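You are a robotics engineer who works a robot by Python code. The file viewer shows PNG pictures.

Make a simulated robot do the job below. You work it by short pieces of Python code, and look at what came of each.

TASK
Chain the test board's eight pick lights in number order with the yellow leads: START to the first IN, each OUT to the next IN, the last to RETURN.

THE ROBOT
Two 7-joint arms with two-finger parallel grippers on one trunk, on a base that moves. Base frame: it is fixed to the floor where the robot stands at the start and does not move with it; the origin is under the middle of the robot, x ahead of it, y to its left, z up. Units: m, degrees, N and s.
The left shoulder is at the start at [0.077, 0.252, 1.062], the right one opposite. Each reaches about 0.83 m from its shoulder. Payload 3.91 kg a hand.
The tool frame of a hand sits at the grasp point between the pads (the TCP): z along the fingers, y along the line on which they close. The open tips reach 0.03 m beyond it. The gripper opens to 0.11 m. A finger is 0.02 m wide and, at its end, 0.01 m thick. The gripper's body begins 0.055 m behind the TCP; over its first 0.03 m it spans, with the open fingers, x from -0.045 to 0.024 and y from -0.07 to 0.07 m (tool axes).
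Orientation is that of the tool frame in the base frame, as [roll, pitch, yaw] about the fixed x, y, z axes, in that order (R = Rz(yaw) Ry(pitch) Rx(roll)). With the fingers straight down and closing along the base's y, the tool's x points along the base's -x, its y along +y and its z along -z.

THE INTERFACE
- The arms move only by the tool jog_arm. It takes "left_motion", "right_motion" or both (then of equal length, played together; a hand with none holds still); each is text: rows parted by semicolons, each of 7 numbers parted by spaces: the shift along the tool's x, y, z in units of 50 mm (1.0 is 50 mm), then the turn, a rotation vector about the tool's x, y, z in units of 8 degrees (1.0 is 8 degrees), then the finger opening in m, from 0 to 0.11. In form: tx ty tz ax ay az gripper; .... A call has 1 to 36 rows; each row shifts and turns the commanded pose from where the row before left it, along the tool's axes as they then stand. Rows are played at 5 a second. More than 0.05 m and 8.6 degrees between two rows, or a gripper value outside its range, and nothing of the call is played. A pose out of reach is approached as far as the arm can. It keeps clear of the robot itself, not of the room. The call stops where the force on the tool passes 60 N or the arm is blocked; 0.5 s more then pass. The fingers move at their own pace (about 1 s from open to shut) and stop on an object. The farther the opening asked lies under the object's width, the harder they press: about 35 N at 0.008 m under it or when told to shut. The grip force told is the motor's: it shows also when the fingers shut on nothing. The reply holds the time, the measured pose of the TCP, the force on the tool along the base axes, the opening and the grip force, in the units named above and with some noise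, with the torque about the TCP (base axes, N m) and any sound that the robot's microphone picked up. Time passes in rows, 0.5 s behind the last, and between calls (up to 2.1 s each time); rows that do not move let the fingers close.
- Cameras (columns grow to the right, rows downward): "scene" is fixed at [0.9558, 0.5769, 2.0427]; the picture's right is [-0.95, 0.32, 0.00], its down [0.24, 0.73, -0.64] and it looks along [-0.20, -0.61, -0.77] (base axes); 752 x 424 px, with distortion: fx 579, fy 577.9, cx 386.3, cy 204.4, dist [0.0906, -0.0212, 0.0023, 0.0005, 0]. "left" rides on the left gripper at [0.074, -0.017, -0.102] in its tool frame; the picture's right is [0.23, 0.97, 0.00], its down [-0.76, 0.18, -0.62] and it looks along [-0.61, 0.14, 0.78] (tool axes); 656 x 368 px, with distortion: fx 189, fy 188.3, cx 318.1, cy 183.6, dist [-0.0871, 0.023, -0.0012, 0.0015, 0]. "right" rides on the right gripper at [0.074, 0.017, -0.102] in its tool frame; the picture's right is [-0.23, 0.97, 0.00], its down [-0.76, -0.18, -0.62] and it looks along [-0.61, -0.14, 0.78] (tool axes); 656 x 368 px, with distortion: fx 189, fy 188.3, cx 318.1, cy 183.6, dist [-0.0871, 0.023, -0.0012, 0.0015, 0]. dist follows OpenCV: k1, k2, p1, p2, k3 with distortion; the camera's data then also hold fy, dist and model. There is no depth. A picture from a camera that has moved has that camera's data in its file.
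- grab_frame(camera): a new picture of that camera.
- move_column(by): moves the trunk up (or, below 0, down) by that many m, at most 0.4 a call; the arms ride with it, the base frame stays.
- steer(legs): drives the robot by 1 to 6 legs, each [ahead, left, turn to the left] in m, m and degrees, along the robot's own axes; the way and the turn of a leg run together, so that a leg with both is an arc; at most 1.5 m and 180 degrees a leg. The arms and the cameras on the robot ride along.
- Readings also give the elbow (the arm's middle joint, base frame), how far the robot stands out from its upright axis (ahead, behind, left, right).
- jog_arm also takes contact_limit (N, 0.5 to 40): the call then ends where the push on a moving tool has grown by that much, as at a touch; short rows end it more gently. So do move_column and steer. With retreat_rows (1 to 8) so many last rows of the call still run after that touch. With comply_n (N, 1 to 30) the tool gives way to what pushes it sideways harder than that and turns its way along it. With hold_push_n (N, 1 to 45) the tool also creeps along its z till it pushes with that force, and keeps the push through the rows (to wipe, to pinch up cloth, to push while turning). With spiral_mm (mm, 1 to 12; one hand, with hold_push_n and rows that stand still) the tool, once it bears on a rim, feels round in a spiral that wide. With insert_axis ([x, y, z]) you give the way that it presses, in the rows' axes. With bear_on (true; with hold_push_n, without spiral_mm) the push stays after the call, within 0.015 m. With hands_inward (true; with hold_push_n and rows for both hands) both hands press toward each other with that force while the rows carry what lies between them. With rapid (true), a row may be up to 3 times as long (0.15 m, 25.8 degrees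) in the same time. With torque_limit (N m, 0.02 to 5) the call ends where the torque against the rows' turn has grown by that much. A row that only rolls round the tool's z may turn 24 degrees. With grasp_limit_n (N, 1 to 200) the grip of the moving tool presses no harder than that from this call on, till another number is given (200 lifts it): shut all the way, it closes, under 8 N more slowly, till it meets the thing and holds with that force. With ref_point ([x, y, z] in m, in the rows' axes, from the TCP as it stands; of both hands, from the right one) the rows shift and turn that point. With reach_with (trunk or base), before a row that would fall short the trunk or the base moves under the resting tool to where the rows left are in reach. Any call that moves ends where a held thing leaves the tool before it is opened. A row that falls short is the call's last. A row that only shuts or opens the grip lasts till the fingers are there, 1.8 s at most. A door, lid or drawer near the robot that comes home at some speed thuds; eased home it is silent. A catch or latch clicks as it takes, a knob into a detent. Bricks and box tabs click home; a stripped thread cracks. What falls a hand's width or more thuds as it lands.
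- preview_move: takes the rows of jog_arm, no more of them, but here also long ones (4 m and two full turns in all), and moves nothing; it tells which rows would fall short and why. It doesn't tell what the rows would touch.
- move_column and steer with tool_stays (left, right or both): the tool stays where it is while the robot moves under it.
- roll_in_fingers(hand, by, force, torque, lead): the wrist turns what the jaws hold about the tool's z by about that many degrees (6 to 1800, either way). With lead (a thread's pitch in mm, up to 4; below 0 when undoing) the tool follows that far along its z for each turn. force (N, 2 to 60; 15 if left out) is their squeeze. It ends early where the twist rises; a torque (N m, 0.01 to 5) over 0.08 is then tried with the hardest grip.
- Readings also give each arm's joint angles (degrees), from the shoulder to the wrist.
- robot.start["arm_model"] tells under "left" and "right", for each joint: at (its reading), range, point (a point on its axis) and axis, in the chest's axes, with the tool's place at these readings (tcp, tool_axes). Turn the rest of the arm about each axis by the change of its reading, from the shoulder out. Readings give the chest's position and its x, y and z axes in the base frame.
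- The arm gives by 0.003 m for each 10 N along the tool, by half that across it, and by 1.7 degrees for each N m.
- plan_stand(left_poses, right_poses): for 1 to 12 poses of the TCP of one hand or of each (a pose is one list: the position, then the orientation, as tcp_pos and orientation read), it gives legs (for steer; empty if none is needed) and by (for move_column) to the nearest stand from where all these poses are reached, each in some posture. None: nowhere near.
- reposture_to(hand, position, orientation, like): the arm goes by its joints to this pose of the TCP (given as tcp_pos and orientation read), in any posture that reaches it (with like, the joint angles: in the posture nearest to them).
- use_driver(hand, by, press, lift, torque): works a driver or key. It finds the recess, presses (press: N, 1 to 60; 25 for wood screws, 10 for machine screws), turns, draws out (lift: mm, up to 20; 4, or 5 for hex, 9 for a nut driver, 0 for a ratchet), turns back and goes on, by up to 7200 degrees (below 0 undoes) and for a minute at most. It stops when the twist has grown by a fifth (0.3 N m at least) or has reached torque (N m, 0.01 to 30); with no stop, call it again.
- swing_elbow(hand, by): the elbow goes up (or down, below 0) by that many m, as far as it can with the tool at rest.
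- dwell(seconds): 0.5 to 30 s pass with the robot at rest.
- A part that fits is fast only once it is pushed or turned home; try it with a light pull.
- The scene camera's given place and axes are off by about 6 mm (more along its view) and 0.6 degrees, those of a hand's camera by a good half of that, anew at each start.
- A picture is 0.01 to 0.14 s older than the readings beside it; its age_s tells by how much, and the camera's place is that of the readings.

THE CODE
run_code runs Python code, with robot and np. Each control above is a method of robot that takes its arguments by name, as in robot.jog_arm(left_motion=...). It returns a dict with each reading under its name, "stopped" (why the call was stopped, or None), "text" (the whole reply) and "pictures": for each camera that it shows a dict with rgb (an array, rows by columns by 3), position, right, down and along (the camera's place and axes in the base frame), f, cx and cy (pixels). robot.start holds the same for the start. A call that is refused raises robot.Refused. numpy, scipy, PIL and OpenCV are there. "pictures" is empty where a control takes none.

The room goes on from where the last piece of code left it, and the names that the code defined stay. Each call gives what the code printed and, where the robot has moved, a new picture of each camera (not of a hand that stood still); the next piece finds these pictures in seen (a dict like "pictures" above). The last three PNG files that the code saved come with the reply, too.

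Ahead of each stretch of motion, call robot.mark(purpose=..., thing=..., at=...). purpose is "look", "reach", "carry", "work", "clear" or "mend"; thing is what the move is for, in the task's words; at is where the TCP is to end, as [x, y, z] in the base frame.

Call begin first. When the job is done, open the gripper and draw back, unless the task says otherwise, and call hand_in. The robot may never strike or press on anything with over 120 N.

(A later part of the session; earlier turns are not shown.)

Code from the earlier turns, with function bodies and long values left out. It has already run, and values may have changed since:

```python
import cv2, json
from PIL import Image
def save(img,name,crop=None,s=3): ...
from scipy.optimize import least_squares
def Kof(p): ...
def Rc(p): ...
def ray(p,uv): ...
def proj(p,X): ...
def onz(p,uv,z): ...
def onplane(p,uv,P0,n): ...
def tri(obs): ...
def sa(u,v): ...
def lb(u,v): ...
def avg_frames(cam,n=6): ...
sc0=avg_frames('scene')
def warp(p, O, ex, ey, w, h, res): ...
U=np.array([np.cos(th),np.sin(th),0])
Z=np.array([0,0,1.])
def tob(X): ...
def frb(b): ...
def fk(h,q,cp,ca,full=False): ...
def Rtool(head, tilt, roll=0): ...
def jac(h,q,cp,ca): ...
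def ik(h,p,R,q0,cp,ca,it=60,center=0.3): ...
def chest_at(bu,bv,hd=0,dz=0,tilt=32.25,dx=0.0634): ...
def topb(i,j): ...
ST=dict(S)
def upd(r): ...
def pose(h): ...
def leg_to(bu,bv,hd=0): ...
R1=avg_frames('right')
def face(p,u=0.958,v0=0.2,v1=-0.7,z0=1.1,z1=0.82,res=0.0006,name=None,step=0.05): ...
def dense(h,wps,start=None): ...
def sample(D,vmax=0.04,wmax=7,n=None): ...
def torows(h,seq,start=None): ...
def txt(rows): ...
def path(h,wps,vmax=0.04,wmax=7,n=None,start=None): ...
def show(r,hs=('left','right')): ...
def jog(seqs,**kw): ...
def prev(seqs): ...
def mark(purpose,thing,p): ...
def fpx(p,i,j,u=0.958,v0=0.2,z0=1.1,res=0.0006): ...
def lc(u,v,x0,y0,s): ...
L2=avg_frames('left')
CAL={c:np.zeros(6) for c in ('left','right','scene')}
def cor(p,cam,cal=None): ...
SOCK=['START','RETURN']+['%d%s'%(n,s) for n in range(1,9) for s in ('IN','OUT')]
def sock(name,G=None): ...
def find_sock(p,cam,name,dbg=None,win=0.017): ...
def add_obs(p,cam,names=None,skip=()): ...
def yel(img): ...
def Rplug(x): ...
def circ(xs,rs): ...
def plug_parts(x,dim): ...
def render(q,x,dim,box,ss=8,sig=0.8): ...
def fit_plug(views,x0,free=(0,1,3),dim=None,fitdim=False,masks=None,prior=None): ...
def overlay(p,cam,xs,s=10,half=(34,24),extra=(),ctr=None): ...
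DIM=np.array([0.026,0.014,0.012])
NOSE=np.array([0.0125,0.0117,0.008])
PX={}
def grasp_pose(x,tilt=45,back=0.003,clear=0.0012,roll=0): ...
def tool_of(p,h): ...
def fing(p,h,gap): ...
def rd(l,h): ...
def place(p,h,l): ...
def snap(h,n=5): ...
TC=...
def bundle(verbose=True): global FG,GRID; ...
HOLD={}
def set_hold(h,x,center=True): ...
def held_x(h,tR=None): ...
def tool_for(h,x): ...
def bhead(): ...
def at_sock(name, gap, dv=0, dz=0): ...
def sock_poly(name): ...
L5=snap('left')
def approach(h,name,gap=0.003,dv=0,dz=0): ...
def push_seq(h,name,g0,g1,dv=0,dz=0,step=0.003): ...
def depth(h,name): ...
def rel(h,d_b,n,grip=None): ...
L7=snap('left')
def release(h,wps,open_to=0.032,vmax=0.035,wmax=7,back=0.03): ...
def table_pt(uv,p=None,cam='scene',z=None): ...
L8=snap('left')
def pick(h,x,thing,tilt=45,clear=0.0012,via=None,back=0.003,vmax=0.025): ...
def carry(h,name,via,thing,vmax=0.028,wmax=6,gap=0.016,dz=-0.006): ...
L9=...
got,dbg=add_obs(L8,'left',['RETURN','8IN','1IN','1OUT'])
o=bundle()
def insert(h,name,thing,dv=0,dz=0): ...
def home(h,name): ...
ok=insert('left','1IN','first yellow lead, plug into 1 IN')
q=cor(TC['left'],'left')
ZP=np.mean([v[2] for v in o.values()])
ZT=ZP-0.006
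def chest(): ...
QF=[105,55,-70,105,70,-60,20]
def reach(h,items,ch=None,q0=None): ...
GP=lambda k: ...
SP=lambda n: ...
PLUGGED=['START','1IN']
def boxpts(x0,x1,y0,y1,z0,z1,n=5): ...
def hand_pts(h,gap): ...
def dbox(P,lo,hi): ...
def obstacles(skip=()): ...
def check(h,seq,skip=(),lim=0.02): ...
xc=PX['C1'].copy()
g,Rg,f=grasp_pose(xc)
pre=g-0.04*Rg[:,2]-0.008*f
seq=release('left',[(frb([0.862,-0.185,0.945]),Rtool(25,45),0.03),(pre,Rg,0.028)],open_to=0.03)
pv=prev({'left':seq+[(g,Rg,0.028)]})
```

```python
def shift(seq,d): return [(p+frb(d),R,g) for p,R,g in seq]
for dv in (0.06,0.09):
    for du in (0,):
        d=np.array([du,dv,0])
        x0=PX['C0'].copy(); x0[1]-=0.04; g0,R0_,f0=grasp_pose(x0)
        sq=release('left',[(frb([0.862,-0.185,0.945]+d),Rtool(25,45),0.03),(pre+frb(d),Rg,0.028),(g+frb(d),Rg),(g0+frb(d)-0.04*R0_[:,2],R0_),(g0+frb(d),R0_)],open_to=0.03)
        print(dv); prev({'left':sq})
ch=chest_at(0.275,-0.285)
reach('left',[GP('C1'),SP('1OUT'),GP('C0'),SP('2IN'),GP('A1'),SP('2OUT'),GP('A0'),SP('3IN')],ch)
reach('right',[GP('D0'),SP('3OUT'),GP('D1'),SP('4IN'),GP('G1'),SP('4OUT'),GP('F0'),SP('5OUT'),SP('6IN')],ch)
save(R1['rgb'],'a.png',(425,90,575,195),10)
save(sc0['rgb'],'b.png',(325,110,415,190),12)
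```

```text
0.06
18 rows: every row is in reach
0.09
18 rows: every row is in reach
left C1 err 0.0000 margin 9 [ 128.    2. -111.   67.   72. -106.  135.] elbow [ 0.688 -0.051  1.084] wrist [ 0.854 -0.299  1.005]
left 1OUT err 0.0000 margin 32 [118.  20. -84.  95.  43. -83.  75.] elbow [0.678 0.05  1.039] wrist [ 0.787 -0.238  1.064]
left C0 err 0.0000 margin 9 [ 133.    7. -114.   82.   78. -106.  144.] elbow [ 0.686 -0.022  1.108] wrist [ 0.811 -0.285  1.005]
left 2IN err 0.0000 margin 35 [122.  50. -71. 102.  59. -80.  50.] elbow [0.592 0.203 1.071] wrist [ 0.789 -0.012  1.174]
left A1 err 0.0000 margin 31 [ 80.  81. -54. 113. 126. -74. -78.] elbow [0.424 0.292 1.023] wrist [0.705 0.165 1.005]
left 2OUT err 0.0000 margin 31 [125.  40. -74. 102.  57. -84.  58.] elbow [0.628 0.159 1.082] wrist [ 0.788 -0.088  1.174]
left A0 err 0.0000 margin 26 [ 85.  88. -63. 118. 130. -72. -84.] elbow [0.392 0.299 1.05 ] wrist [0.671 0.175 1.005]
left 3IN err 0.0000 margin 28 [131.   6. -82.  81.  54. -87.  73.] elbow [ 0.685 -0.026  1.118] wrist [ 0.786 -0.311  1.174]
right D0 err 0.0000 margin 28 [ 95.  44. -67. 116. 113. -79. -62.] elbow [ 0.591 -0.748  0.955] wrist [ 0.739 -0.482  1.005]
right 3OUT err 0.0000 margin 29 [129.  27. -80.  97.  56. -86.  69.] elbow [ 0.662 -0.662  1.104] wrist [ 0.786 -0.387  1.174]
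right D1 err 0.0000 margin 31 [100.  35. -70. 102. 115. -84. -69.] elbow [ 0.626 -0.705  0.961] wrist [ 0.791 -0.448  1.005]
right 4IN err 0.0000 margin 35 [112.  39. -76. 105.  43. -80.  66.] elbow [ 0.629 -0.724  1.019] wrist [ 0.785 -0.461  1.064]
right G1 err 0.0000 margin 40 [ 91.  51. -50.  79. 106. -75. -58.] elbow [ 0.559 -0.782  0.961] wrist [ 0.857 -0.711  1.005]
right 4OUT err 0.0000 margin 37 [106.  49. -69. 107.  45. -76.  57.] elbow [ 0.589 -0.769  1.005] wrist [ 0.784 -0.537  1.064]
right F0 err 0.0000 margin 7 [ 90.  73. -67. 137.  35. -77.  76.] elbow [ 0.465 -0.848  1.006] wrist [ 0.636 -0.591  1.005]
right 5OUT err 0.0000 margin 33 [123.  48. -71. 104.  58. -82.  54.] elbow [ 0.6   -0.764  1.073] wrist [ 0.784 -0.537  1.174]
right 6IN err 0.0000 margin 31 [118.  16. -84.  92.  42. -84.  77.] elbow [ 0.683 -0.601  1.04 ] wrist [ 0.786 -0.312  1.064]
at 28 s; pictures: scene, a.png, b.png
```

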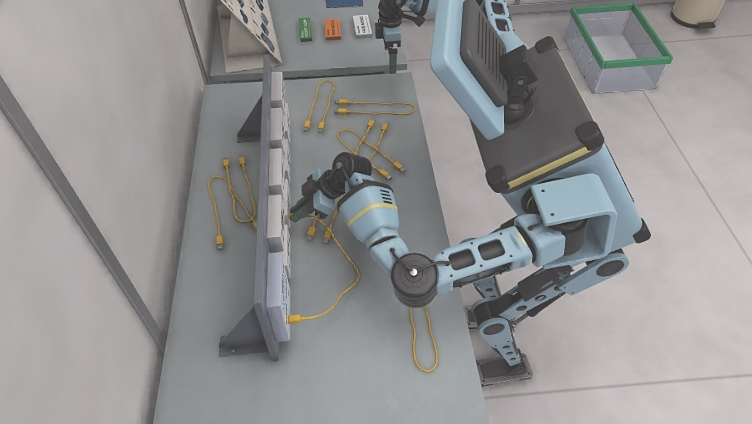

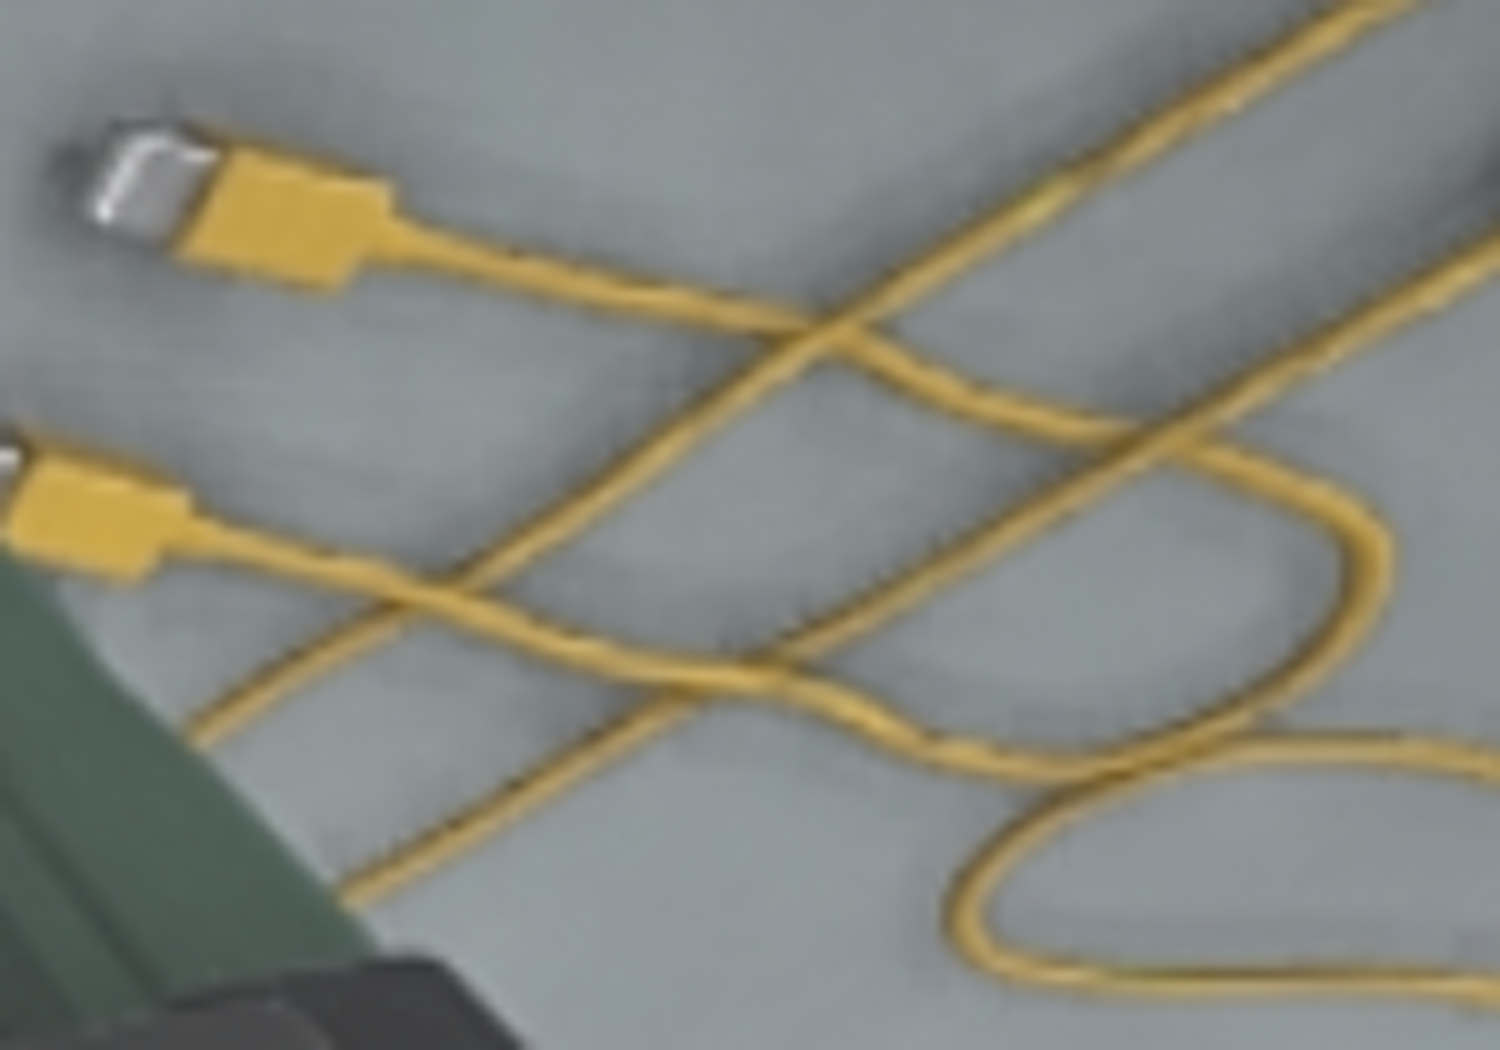

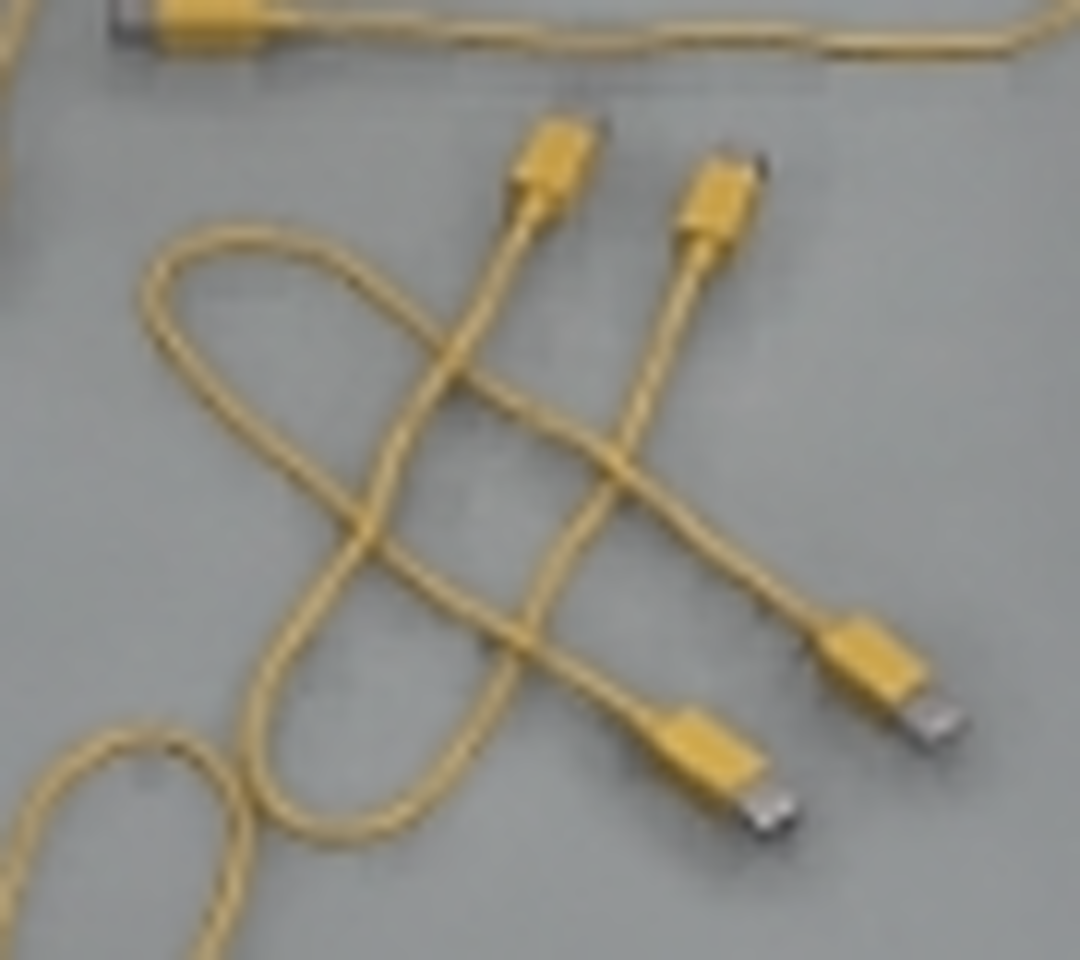

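```python
seq=release('left',[(frb([0.866,-0.15,0.965]),Rtool(10,45),0.03)],open_to=0.03)
mark('clear','first yellow lead',seq[-1][0]); r=jog({'left':seq})
mark('reach','second yellow lead, plug for 1 OUT',g)
r=upd(robot.steer(legs=[[0,-0.075,0]])); show(r,['left']); print(tob([*ST['robot x, y, heading'][:2],0]))
seq=path('left',[(pre+0.012*Z-0.012*f,Rtool(55,45),0.028),(pre,Rg,0.028)],vmax=0.03)
check('left',seq+[(g,Rg,0.028)])
pv=prev({'left':seq+[(g,Rg,0.028)]})
if 'every row is in reach' in pv['text']:
    r=jog({'left':seq})
    p=snap('left'); x,e=fit_plug([(p,'left')],PX['C1']); print(x,e)
    Image.fromarray(overlay(p,'left',[x],s=8,half=(80,55))).save('a.png')
```

```text
t 29.6 stopped: None
left tcp_b [ 0.8653 -0.1487  0.9633] head 9.5 tilt 44.9 roll -0.2 F_b [ 0.1  0.4 -0.1] T_b [0.02 0.   0.01] gap 0.0298 grip 0.1 q [113.6, 16.3, -73.9, 102.9, 38.4, -103.4, 82.2] elb [0.678 0.121 1.021]
left joints allow a turn about the tool's z of: [280.0, -140.0]
t 31.2 stopped: None
left tcp_b [ 0.865  -0.2244  0.9635] head 9.9 tilt 45.1 roll 0.1 F_b [0.2 0.8 0.5] T_b [-0.01  0.01 -0.04] gap 0.0298 grip 0.1 q [113.7, 16.0, -74.1, 102.6, 38.2, -103.9, 82.5] elb [0.675 0.048 1.024]
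[ 0.2788 -0.2721  0.    ]
close: {('finger', '1IN'): (0.0126, 10), ('finger', 'table'): (0.0012, 10), ('rail', 'mods'): (0.0108, 10)}
11 rows: every row is in reach
t 33.7 stopped: None
left tcp_b [ 0.8768 -0.2026  0.8981] head 67.2 tilt 45.1 roll -0.1 F_b [0.3 0.2 0.2] T_b [-0.01  0.01  0.01] gap 0.0286 grip 0.0 q [124.4, -1.4, -99.5, 67.0, 62.8, -113.5, 130.3] elb [ 0.681 -0.057  1.073]
left joints allow a turn about the tool's z of: [300.0, -40.0]
[ 0.8962 -0.1562  0.847  73.0141  0.      0.    ] 0.13936609
at 34 s; pictures: scene, right, left, a.png
```

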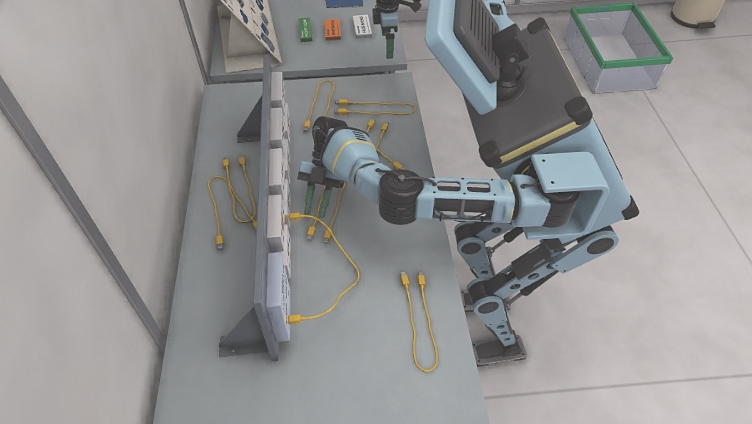

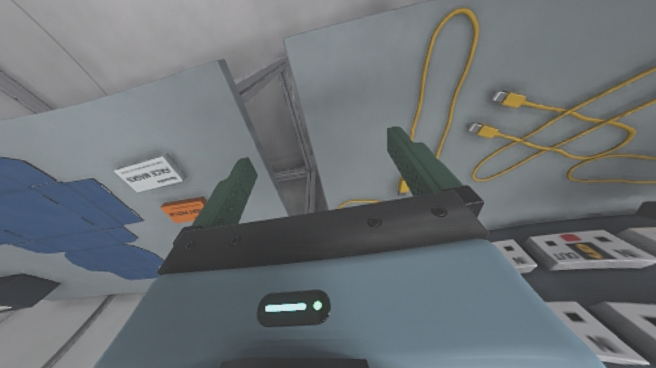

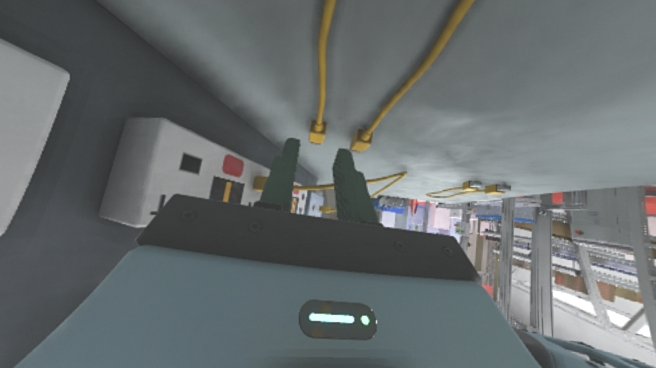

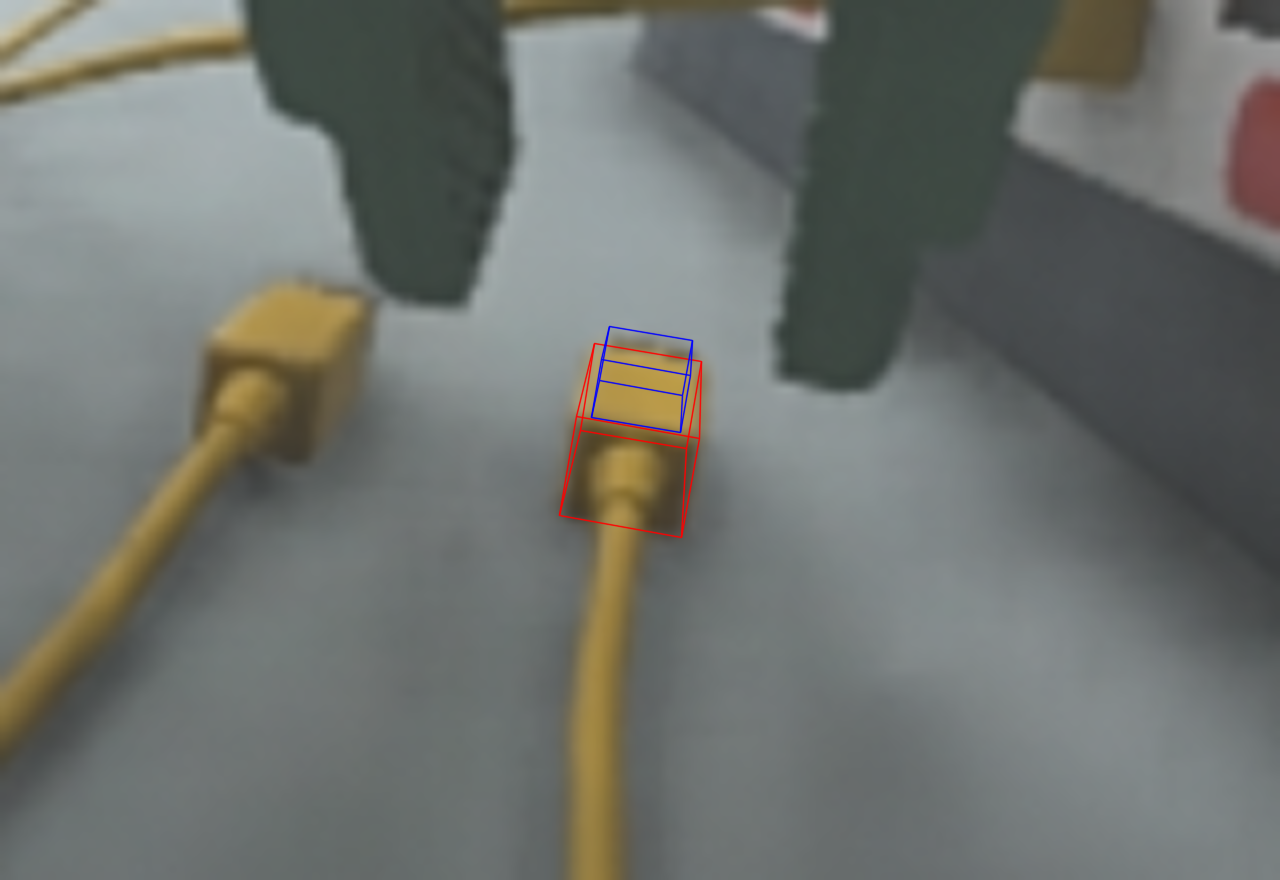

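```python
def pick(h,x,thing,tilt=45,clear=0.0012,via=None,back=0.003,vmax=0.025,slant=0.005,roll=0):
    g,Rg,f=grasp_pose(x,tilt,back=back,clear=clear,roll=roll)
    seq=path(h,(via or [])+[(g+0.014*Z-slant*f,Rg)],vmax=vmax)
    seq=seq[:-1] if len(seq)>2 else seq
    st=seq[-1]; seq+=path(h,[(g,Rg)],vmax=0.011,start=st)
    seq+=[(g,Rg,0.0)]
    mark('reach',thing,g); r=jog({h:seq})
    xx=np.array(x,float)
    ok=(r['stopped'] is None) and 0.0125<ST[h+'_finger_gap']<0.015
    if ok: set_hold(h,xx)
    return ok
def carry(h,name,via,thing,vmax=0.028,wmax=6,gap=0.016,dz=-0.006,dv=None,go=True):
    if dv is None: dv=-0.003 if h=='left' else 0.003
    tp,Rp_=tool_for(h,at_sock(name,gap,dv,dz))
    seq=path(h,[tool_for(h,np.r_[w,0,0][:6]) for w in via]+[(tp,Rp_)],vmax=vmax,wmax=wmax)
    check(h,seq); pv=prev({h:seq})
    if 'every row is in reach' not in pv['text'] or not go: return None
    mark('carry',thing,tp); r=jog({h:seq})
    p=snap(h)
    Image.fromarray(overlay(p,h,[held_x(h)],s=10,half=(55,40),extra=[sock_poly(name)])).save('a.png')
    print('held',held_x(h)); return p
x=np.r_[0.8967,-0.1552,ZP,69,0,0]
if pick('left',x,'second yellow lead, plug for 1 OUT',slant=0.016):
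    L10=carry('left','1OUT',[[0.889,-0.178,0.866,62],[0.884,-0.228,0.893,25]],'second yellow lead, plug to 1 OUT')
```

```text
t 35.3 stopped: None
left tcp_b [ 0.8908 -0.1716  0.8709] head 68.7 tilt 44.9 roll 0.4 F_b [0.4 0.8 0.2] T_b [ 0.01 -0.04 -0.01] gap 0.0141 grip 34.8 q [126.9, 0.7, -108.3, 66.7, 69.0, -106.5, 131.7] elb [ 0.685 -0.04   1.076]
left joints allow a turn about the tool's z of: [300.0, -40.0]
hold [0.0045 0.     0.0293] axis angle 45.0963784348791
close: {('finger', 'table'): (0.0109, 0), ('finger', '1IN'): (0.016, 0), ('rail', 'mods'): (0.0169, 0)}
13 rows: every row is in reach
t 38.3 stopped: None
left tcp_b [ 0.8865 -0.242   0.9245] head -0.5 tilt 45.1 roll -0.4 F_b [ 0.1  0.5 -0.3] T_b [-0.01  0.02  0.  ] gap 0.0141 grip 34.8 q [136.6, 16.2, -108.0, 100.1, 54.5, -71.5, 94.5] elb [0.671 0.047 1.133]
left joints allow a turn about the tool's z of: [290.0, -150.0]
held [ 0.904  -0.2423  0.9007 -0.453  -0.1975 -0.3529]
at 38 s; pictures: scene, left, a.png
```

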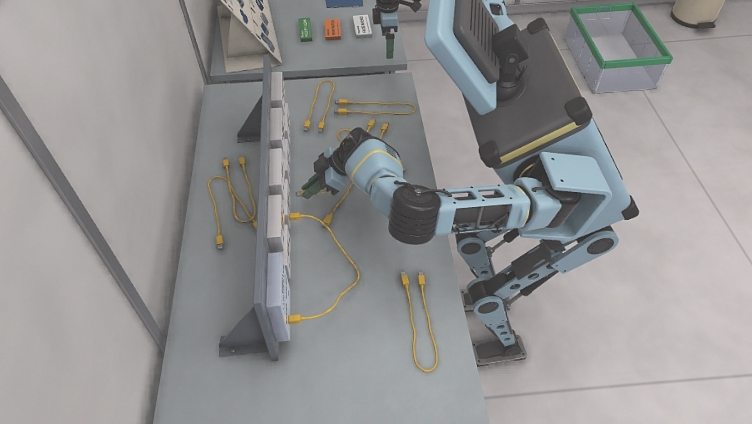

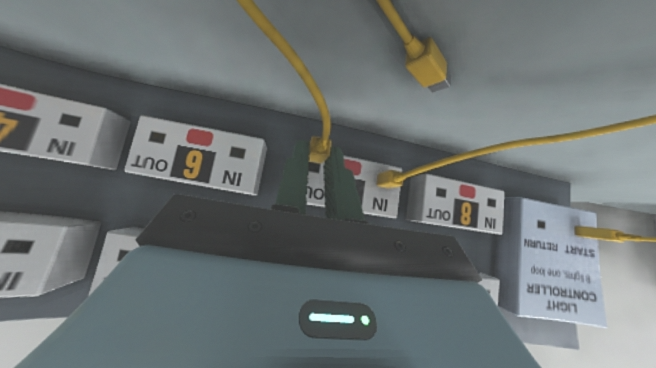

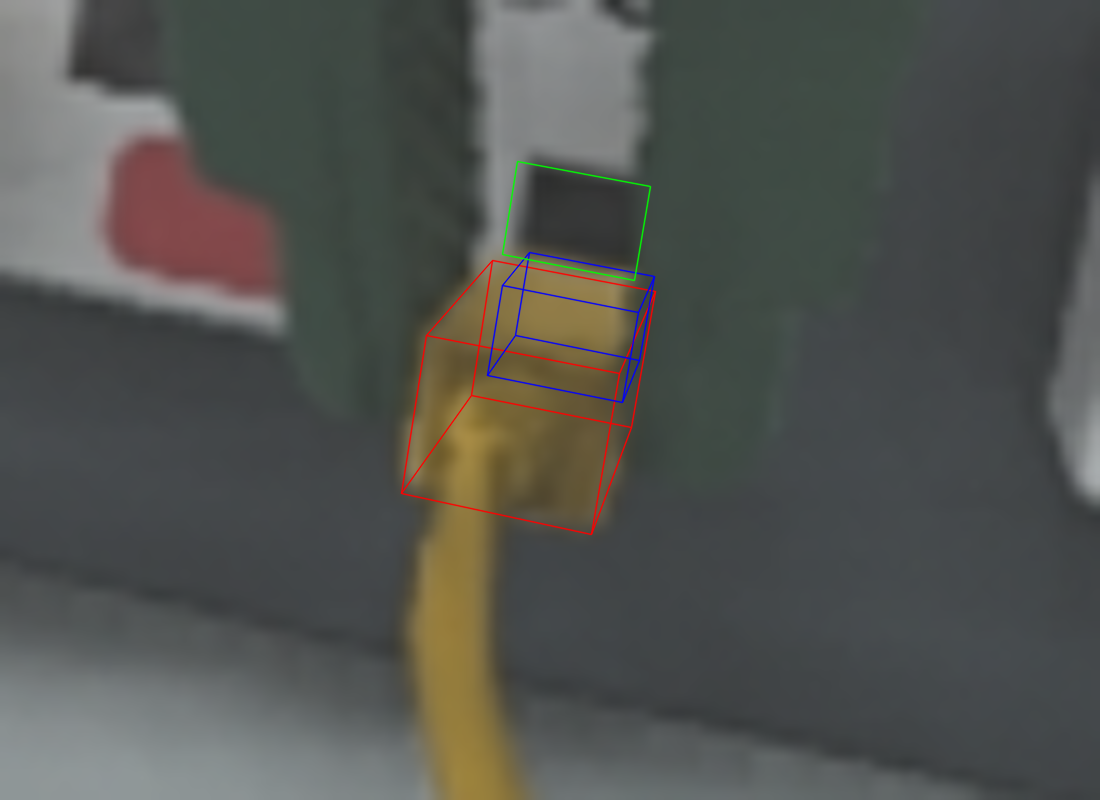

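```python
def local(p,h,name,skip=()):
    obs=[]
    for n in SOCK:
        if n in PLUGGED or n in skip or np.linalg.norm(sock(n)-sock(name))>0.26: continue
        uv=find_sock(p,h,n)
        if uv is not None: obs.append((n,uv))
    if not obs: print('no sockets seen'); return 0,0
    def res(d):
        q=cor(p,h,CAL[h]+d); return np.r_[np.concatenate([(proj(q,frb(sock(n)))-uv)/0.25 for n,uv in obs]),d/np.array([.0007]*3+[.002]*3)]
    d=least_squares(res,np.zeros(6),loss='soft_l1',x_scale=0.001).x
    uv=proj(cor(p,h,CAL[h]+d),frb(sock(name))); X=tob(onplane(cor(p,h),uv,frb(sock(name)),U))-sock(name)
    print([(n,((tob(onplane(cor(p,h),uv,frb(sock(n)),U))-sock(n))[1:]*1000).round(1).tolist()) for n,uv in obs],'->',(X[1:]*1000).round(2))
    return X[1],X[2]
dv,dz=local(L10,'left','1OUT')
xC0,e=fit_plug([(L10,'left')],np.r_[table_pt((428,64),L10,'left'),70,0,0]); print(xC0,e)
ok=insert('left','1OUT','second yellow lead, plug into 1 OUT',dv*0.7,dz*0.5); print(ok)
if ok: PLUGGED.append('1OUT')
p=snap('left'); sc=snap('scene')
x,e=fit_plug([(p,'left')],xC0); print(x,e)
x2,e=fit_plug([(L10,'left')],xC0,(0,1,3,5)); print(x2,e)
Image.fromarray(np.hstack([overlay(L10,'left',[xC0],s=8,half=(45,45)),overlay(p,'left',[x],s=8,half=(45,45))])).save('a.png')
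```

```text
[('4IN', [0.3, 0.9]), ('5IN', [0.3, 0.4]), ('6IN', [-0.5, 0.7]), ('6OUT', [-0.1, 0.8]), ('8IN', [-3.2, 0.4]), ('8OUT', [-2.6, 0.4])] -> [-1.03  0.63]
[ 0.8546 -0.1897  0.847  59.973   0.      0.    ] 0.14841555
t 39.9 stopped: None
left tcp_b [ 0.9036 -0.2388  0.9294] head -0.2 tilt 45.0 roll 0.3 F_b [-0.8  0.5  0.1] T_b [-0.02  0.03  0.01] gap 0.0141 grip 34.9 q [137.4, 15.4, -108.6, 96.1, 56.3, -69.6, 91.4] elb [0.67  0.044 1.138]
left joints allow a turn about the tool's z of: [280.0, -150.0]
nose tip from socket (in, left, up) mm [ 3.5  0.2 -0.1] angles [-0.2 -0.1  0.3]
nose tip from socket (in, left, up) mm [ 3.5  0.2 -0.1] angles [-0.2 -0.1  0.3]
t 41.3 stopped: None
left tcp_b [ 0.9148 -0.2391  0.9301] head -0.2 tilt 44.4 roll 0.4 F_b [-14.9   1.9   1.1] T_b [0.02 0.27 0.09] gap 0.0141 grip 34.9 q [136.6, 14.7, -108.1, 92.6, 57.5, -68.6, 88.5] elb [0.673 0.04  1.135]
left joints allow a turn about the tool's z of: [270.0, -150.0]
heard: snap
nose tip from socket (in, left, up) mm [14.4  0.   0.1] angles [-0.1  0.5  0.4]
t 42.0 stopped: None
left tcp_b [ 0.9126 -0.2382  0.9287] head -0.3 tilt 45.1 roll 0.2 F_b [ 4.3 -0.4 -0.7] T_b [ 0.01 -0.07 -0.03] gap 0.0141 grip 34.8 q [136.6, 15.1, -108.1, 93.8, 56.1, -68.9, 89.7] elb [0.671 0.042 1.137]
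left joints allow a turn about the tool's z of: [280.0, -150.0]
nose tip from socket (in, left, up) mm [12.5  0.7 -0.7] angles [-0.3 -0.2  0.2]
True
[ 0.8516 -0.183   0.847  50.6972  0.      0.    ] 0.11913386
[ 0.8546 -0.1897  0.847  59.9815  0.     -0.5272] 0.14846252
at 42 s; pictures: scene, left, a.png
```

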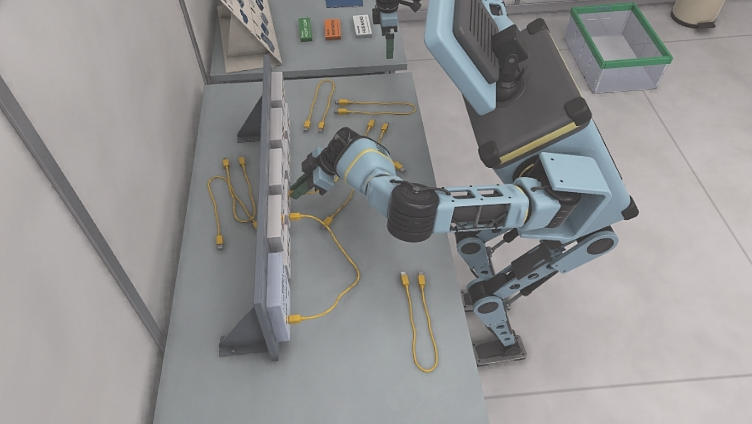

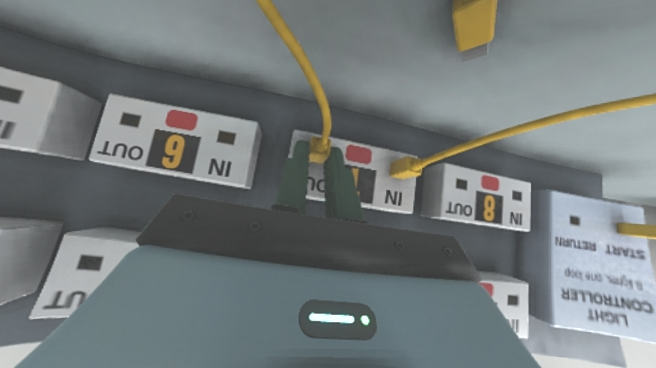

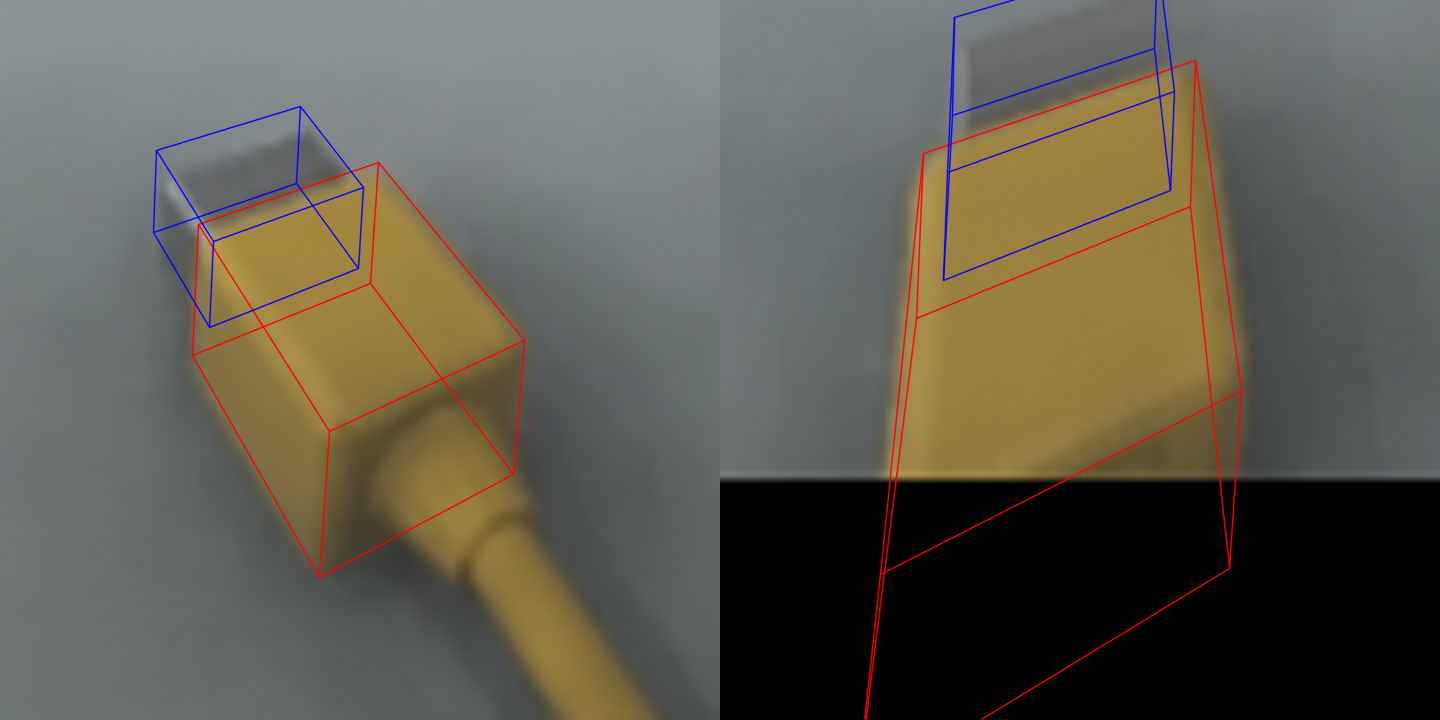

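```python
def goto_pre(h,x,thing,via=(),tilt=45,up=0.032,backd=0.024,open_to=0.03,rel_=True,vmax=0.035,other=None,fit=True,back=0.03,roll=0):
    g,Rg,f=grasp_pose(x,tilt,roll=roll); pre=g+up*Z-backd*f
    wps=list(via)+[(pre,Rg,open_to)]
    seq=release(h,wps,open_to=0.03,vmax=vmax,back=back) if rel_ else path(h,wps,vmax=vmax)
    check(h,seq[1:]+[(g,Rg,open_to)]); seqs={h:seq}
    pv=prev({h:(seq+[(g,Rg,open_to)])})
    if 'every row is in reach' not in pv['text']: return None,None
    if other: seqs.update(other)
    mark('reach',thing,g); r=jog(seqs)
    p=snap(h)
    if not fit: return p,None
    x1,e=fit_plug([(p,h)],x); x2,e2=fit_plug([(p,h)],x1,(0,1,3,5)); print('fit',x1,round(e,3),'roll',x2[5].round(1),round(e2,3))
    Image.fromarray(overlay(p,h,[x1],s=8,half=(80,55))).save('a.png')
    return p,x1
p,x=goto_pre('left',x,'second yellow lead, plug for 2 IN',via=[(frb([0.85,-0.222,0.945]),Rtool(25,45))])
```

```text
close: {('finger', 'mods'): (0.0149, 0), ('finger', '1OUT'): (0.0062, 0), ('finger', 'table'): (0.0012, 10)}
12 rows: every row is in reach
t 45.3 stopped: None
left tcp_b [ 0.825  -0.2144  0.9014] head 50.5 tilt 44.9 roll 0.2 F_b [ 0.5 -0.2 -0.7] T_b [ 0.04 -0.   -0.02] gap 0.0298 grip 0.1 q [136.8, 1.9, -112.0, 90.6, 74.1, -101.7, 136.1] elb [ 0.672 -0.036  1.141]
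left joints allow a turn about the tool's z of: [310.0, -40.0]
fit [ 0.8531 -0.1842  0.847  51.1195  0.      0.    ] 0.121 roll 3.9 0.118
at 45 s; pictures: scene, left, a.png
```

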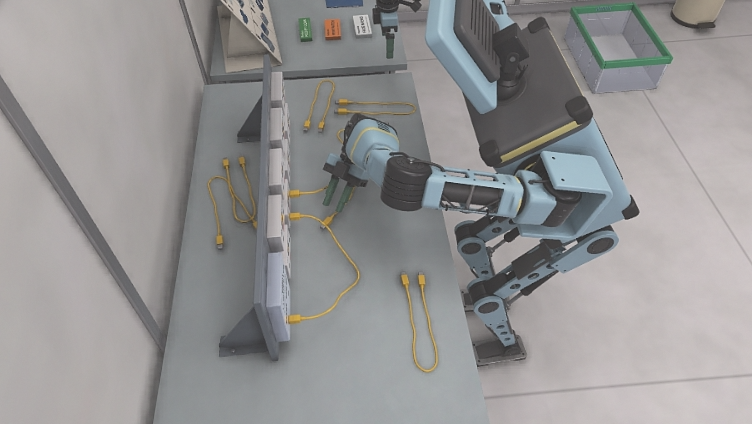

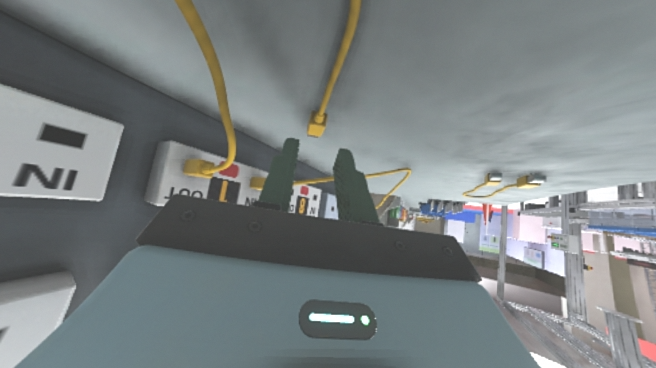

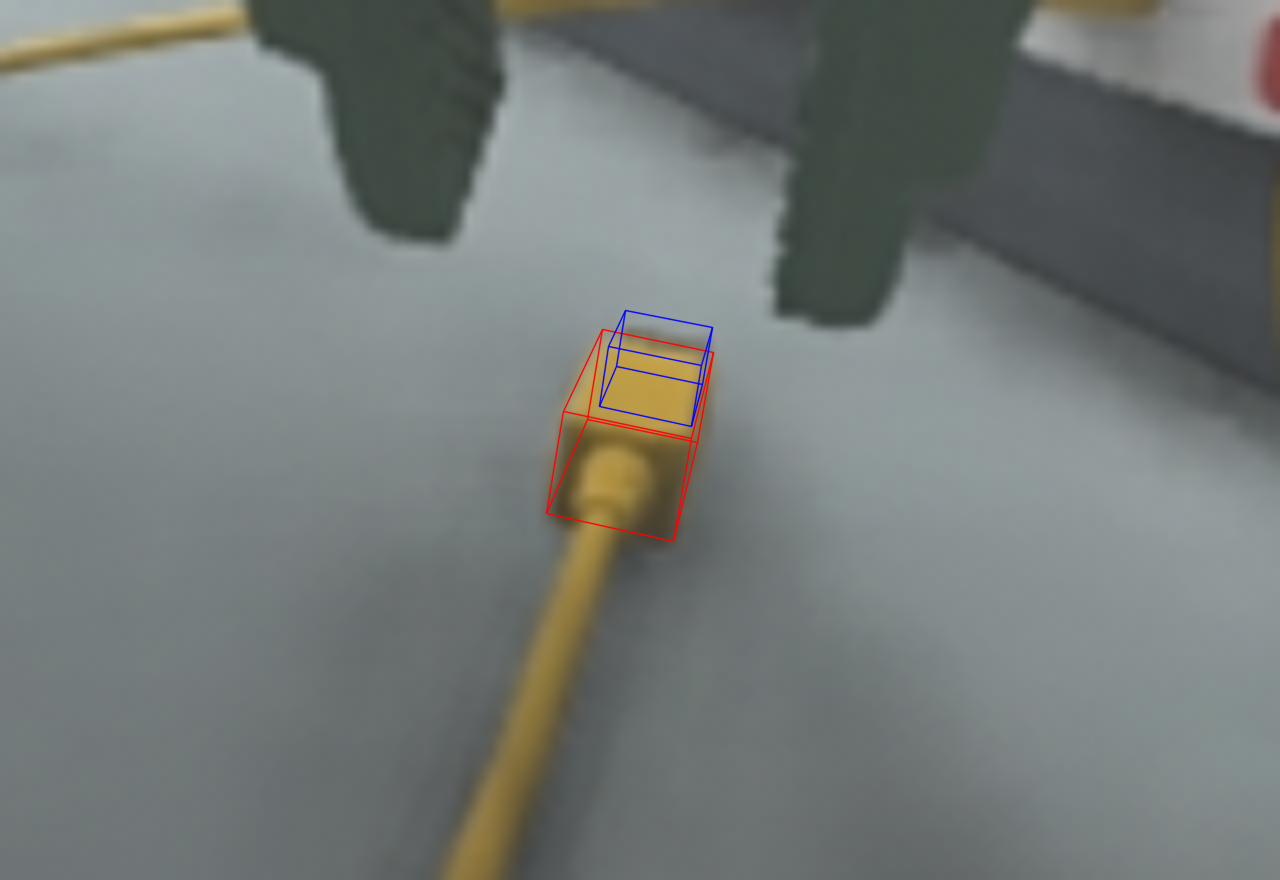

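```python
if pick('left',x,'second yellow lead, plug for 2 IN',slant=0.01):
    p=carry('left','2IN',[[0.845,-0.192,0.89,48],[0.848,-0.165,0.955,35],[0.875,-0.05,1.0,8]],'second yellow lead, plug to 2 IN')
    if p: dv,dz=local(p,'left','2IN')
```

```text
t 47.0 stopped: None
left tcp_b [ 0.8417 -0.1955  0.872 ] head 51.1 tilt 45.1 roll 0.3 F_b [-0.3  0.3  0.1] T_b [ 0.01 -0.01  0.  ] gap 0.0136 grip 35.1 q [133.5, 3.3, -114.4, 88.6, 70.5, -98.9, 135.3] elb [ 0.68  -0.024  1.116]
left joints allow a turn about the tool's z of: [310.0, -40.0]
hold [0.0064 0.     0.029 ] axis angle 44.89912364968754
close: {('finger', 'table'): (0.0166, 0)}
12 rows: every row is in reach
t 50.0 stopped: None
left tcp_b [ 0.8873 -0.016   1.0342] head -0.3 tilt 45.3 roll -0.4 F_b [ 0.5 -0.3 -0.1] T_b [-0.04 -0.01  0.02] gap 0.0136 grip 34.9 q [149.6, 51.4, -106.0, 110.3, 67.7, -66.1, 65.0] elb [0.559 0.225 1.159]
left joints allow a turn about the tool's z of: [240.0, -110.0]
held [ 0.9034 -0.0163  1.0093 -0.2542 -0.2002 -0.3517]
[('RETURN', [1.8, -1.3]), ('2OUT', [1.4, -0.8]), ('7IN', [1.5, -0.7]), ('7OUT', [1.4, -0.7]), ('8OUT', [1.3, -1.0])] -> [ 1.51 -0.82]
at 50 s; pictures: scene, left, a.png
```

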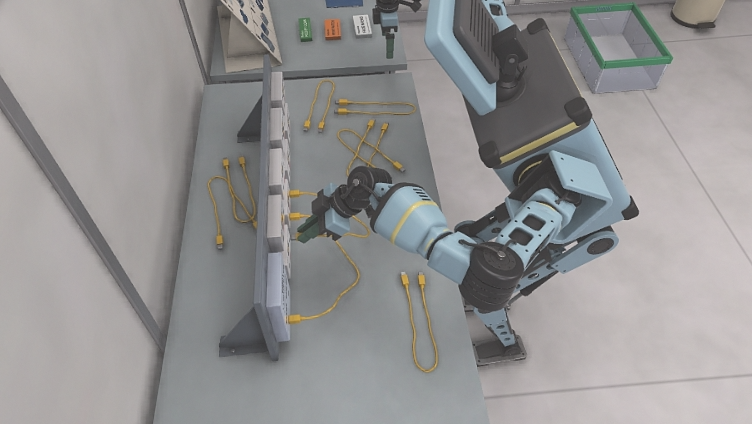

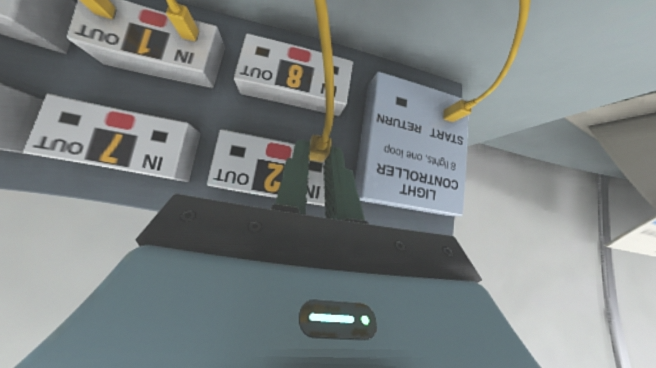

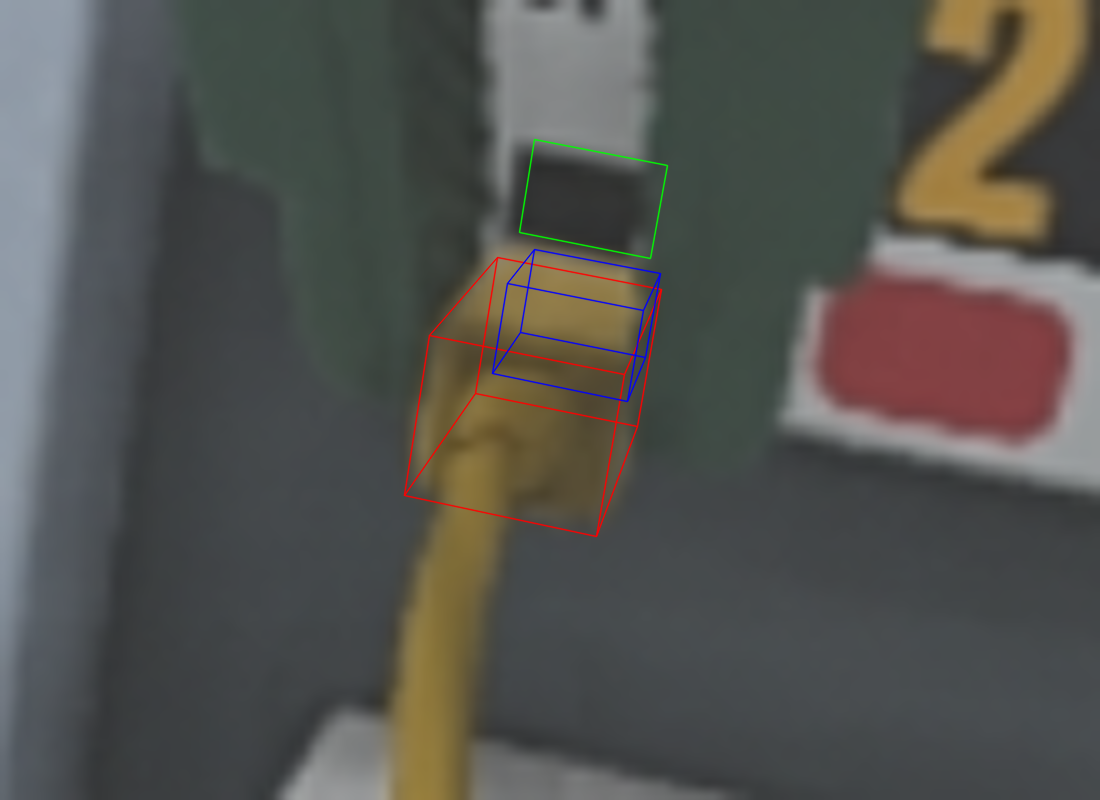

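```python
def refit_hold(p,h,apply=True):
    x0=held_x(h); q=cor(p,h); H,W=p['rgb'].shape[:2]
    def fill(P,dil):
        m=np.zeros((H,W),np.uint8); cv2.fillConvexPoly(m,cv2.convexHull(np.round(proj(q,P)).astype(np.int32)),1)
        return cv2.dilate(m,np.ones((2*dil+1,2*dil+1),np.uint8))>0 if dil else m>0
    t,R=pose(h); s=-1 if h=='left' else 1
    fm=fill(boxpts(-.01,.01,s*0.007,s*0.02,-0.02,0.03,2)@R.T+t,1)
    body=fill(plug_parts(x0,DIM)[0],3); Y=yel(p['rgb'])
    cab=cv2.dilate(((Y>0.4)&~body).astype(np.uint8),np.ones((9,9),np.uint8))>0
    boot=fill(np.vstack(plug_parts(x0,DIM)[2:]),1)&~fill(plug_parts(x0,DIM*0.8)[0],0)
    M=(~(fm|cab|boot)).astype(np.float32)
    x,e=fit_plug([(p,h)],x0,(0,2,4),masks=[M],prior=(x0,np.array([.0007,1,.003,1,1.5,1])))
    tip=lambda x:x[:3]+tob(Rplug(x)[:,0])*(DIM[0]/2+NOSE[0])
    print('in hand: d',((x-x0)[:3]*1000).round(2),'pitch',(x-x0)[4].round(2),'tip',((tip(x)-tip(x0))*1000).round(2),'rms',round(e,3))
    if apply: set_hold(h,x)
    return x
for pp in (p,):
    xh=refit_hold(pp,'left',False)
Image.fromarray(overlay(p,'left',[xh],s=14,half=(30,25),extra=[sock_poly('2IN')+frb([0,dv,dz])])).save('a.png')
```

```text
in hand: d [2.24 0.   0.62] pitch 2.91 tip [ 2.21  0.   -0.75] rms 0.17
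at 50 s; pictures: a.png
```

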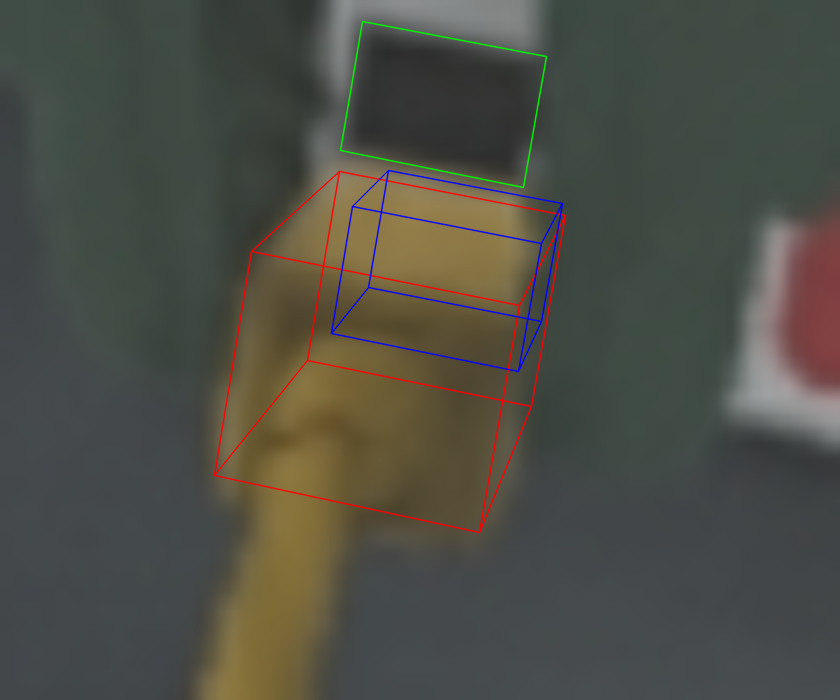

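```python
from scipy.ndimage import map_coordinates
def edge_h(p,h,hold=None,verbose=False):
    # height (m) of the body's top front edge and bottom rear edge against the hold model
    c,Rp=HOLD[h] if hold is None else hold; q=cor(TC[h],h); f=p['rgb'].astype(float); Y=(f[...,0]+f[...,1])/2-f[...,2]
    s=1 if h=='left' else -1; out=[]
    for xe,ze,ys in ((DIM[0]/2,DIM[2]/2,s*np.linspace(-0.001,0.004,6)),(-DIM[0]/2,-DIM[2]/2,-s*np.linspace(0.003,0.006,4))):
        dz=np.linspace(-0.004,0.004,81)*np.sign(ze); prof=0
        for y in ys:
            uv=proj(q,c+np.c_[np.full(81,xe),np.full(81,y),ze+dz]@Rp.T); prof=prof+map_coordinates(Y,[uv[:,1],uv[:,0]],order=3)/len(ys)
        hi=prof[:20].max(); lo=prof[-12:].min(); i=np.argmax((prof<(hi+lo)/2)&(np.arange(81)>np.argmax(prof[:20]))); out.append(dz[i])
    return np.array(out)
Rp45=HOLD['left'][1]
for nm,pp,c in (('L5',L5,[0.0046,0,0.03]),('L7',L7,[0.0046,0,0.03]),('L9',L9,[0.0054,0,0.0282]),('L10',L10,[0.0045,0,0.0293]),('now',p,HOLD['left'][0])):
    print(nm,edge_h(pp,'left',(np.array(c),Rp45))*1000)
```

```text
L5 [ 0.9 -0.4]
L7 [ 1.  -0.2]
L9 [ 0.4 -0.5]
L10 [0.8 0.2]
now [1.2 0.8]
at 50 s; pictures: none, as the robot has not moved
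```

```python
def fix_hold(p,h):
    e=edge_h(p,h); c,Rp=HOLD[h]; print('edges mm',e*1000)
    if abs(e[0]-e[1]-0.0008)>0.0016 or abs(e.mean())>0.0025: print('CHECK HOLD'); return False
    HOLD[h]=(c+Rp[:,2]*e.mean(),Rp); return True
fix_hold(p,'left')
ok=insert('left','2IN','second yellow lead, plug into 2 IN',dv,dz); print(ok)
if ok: PLUGGED.append('2IN')
sc=snap('scene'); save(sc['rgb'],'a.png',(270,100,470,390),4)
for k in ('A0','A1'):
    x,e=fit_plug([(sc,'scene')],PX[k]); print(k,x,e,PX[k])
```

```text
edges mm [1.2 0.8]
t 51.9 stopped: None
left tcp_b [ 0.9084 -0.0123  1.0403] head -0.8 tilt 45.0 roll 0.1 F_b [-3.3  0.4  1.1] T_b [ 0.   -0.01 -0.01] gap 0.0136 grip 35.0 q [148.7, 49.6, -105.3, 105.0, 69.3, -65.1, 60.9] elb [0.566 0.218 1.159]
left joints allow a turn about the tool's z of: [240.0, -110.0]
nose tip from socket (in, left, up) mm [4.6 0.6 0.6] angles [-0.8  0.1  0.1]
nose tip from socket (in, left, up) mm [4.6 0.6 0.6] angles [-0.8  0.1  0.1]
t 53.0 stopped: None
left tcp_b [ 0.9164 -0.013   1.0404] head -0.8 tilt 44.3 roll 0.1 F_b [-18.5   2.    2.5] T_b [0.01 0.35 0.1 ] gap 0.0136 grip 35.2 q [147.9, 48.2, -104.9, 102.0, 70.6, -65.0, 59.1] elb [0.572 0.212 1.16 ]
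left joints allow a turn about the tool's z of: [230.0, -120.0]
heard: snap
nose tip from socket (in, left, up) mm [12.3 -0.2  0.2] angles [-0.8  0.8  0.1]
t 53.7 stopped: None
left tcp_b [ 0.915  -0.0129  1.0399] head -0.6 tilt 45.2 roll 0.2 F_b [1.4 1.4 2.9] T_b [ 0.01 -0.11  0.08] gap 0.0136 grip 35.4 q [148.9, 48.9, -106.1, 103.7, 69.4, -64.2, 60.6] elb [0.569 0.212 1.162]
left joints allow a turn about the tool's z of: [240.0, -120.0]
nose tip from socket (in, left, up) mm [11.3  0.1  0.4] angles [-0.6 -0.1  0.2]
True
A0 [  0.6373   0.0246   0.847  -94.4986   0.       0.    ] 0.0625184 [   0.6379    0.027     0.847  -102.6661    0.        0.    ]
A1 [  0.6769   0.0201   0.847  -86.7512   0.       0.    ] 0.05664491 [  0.6785   0.0159   0.847  -99.9869   0.       0.    ]
at 54 s; pictures: scene, left, a.png
```

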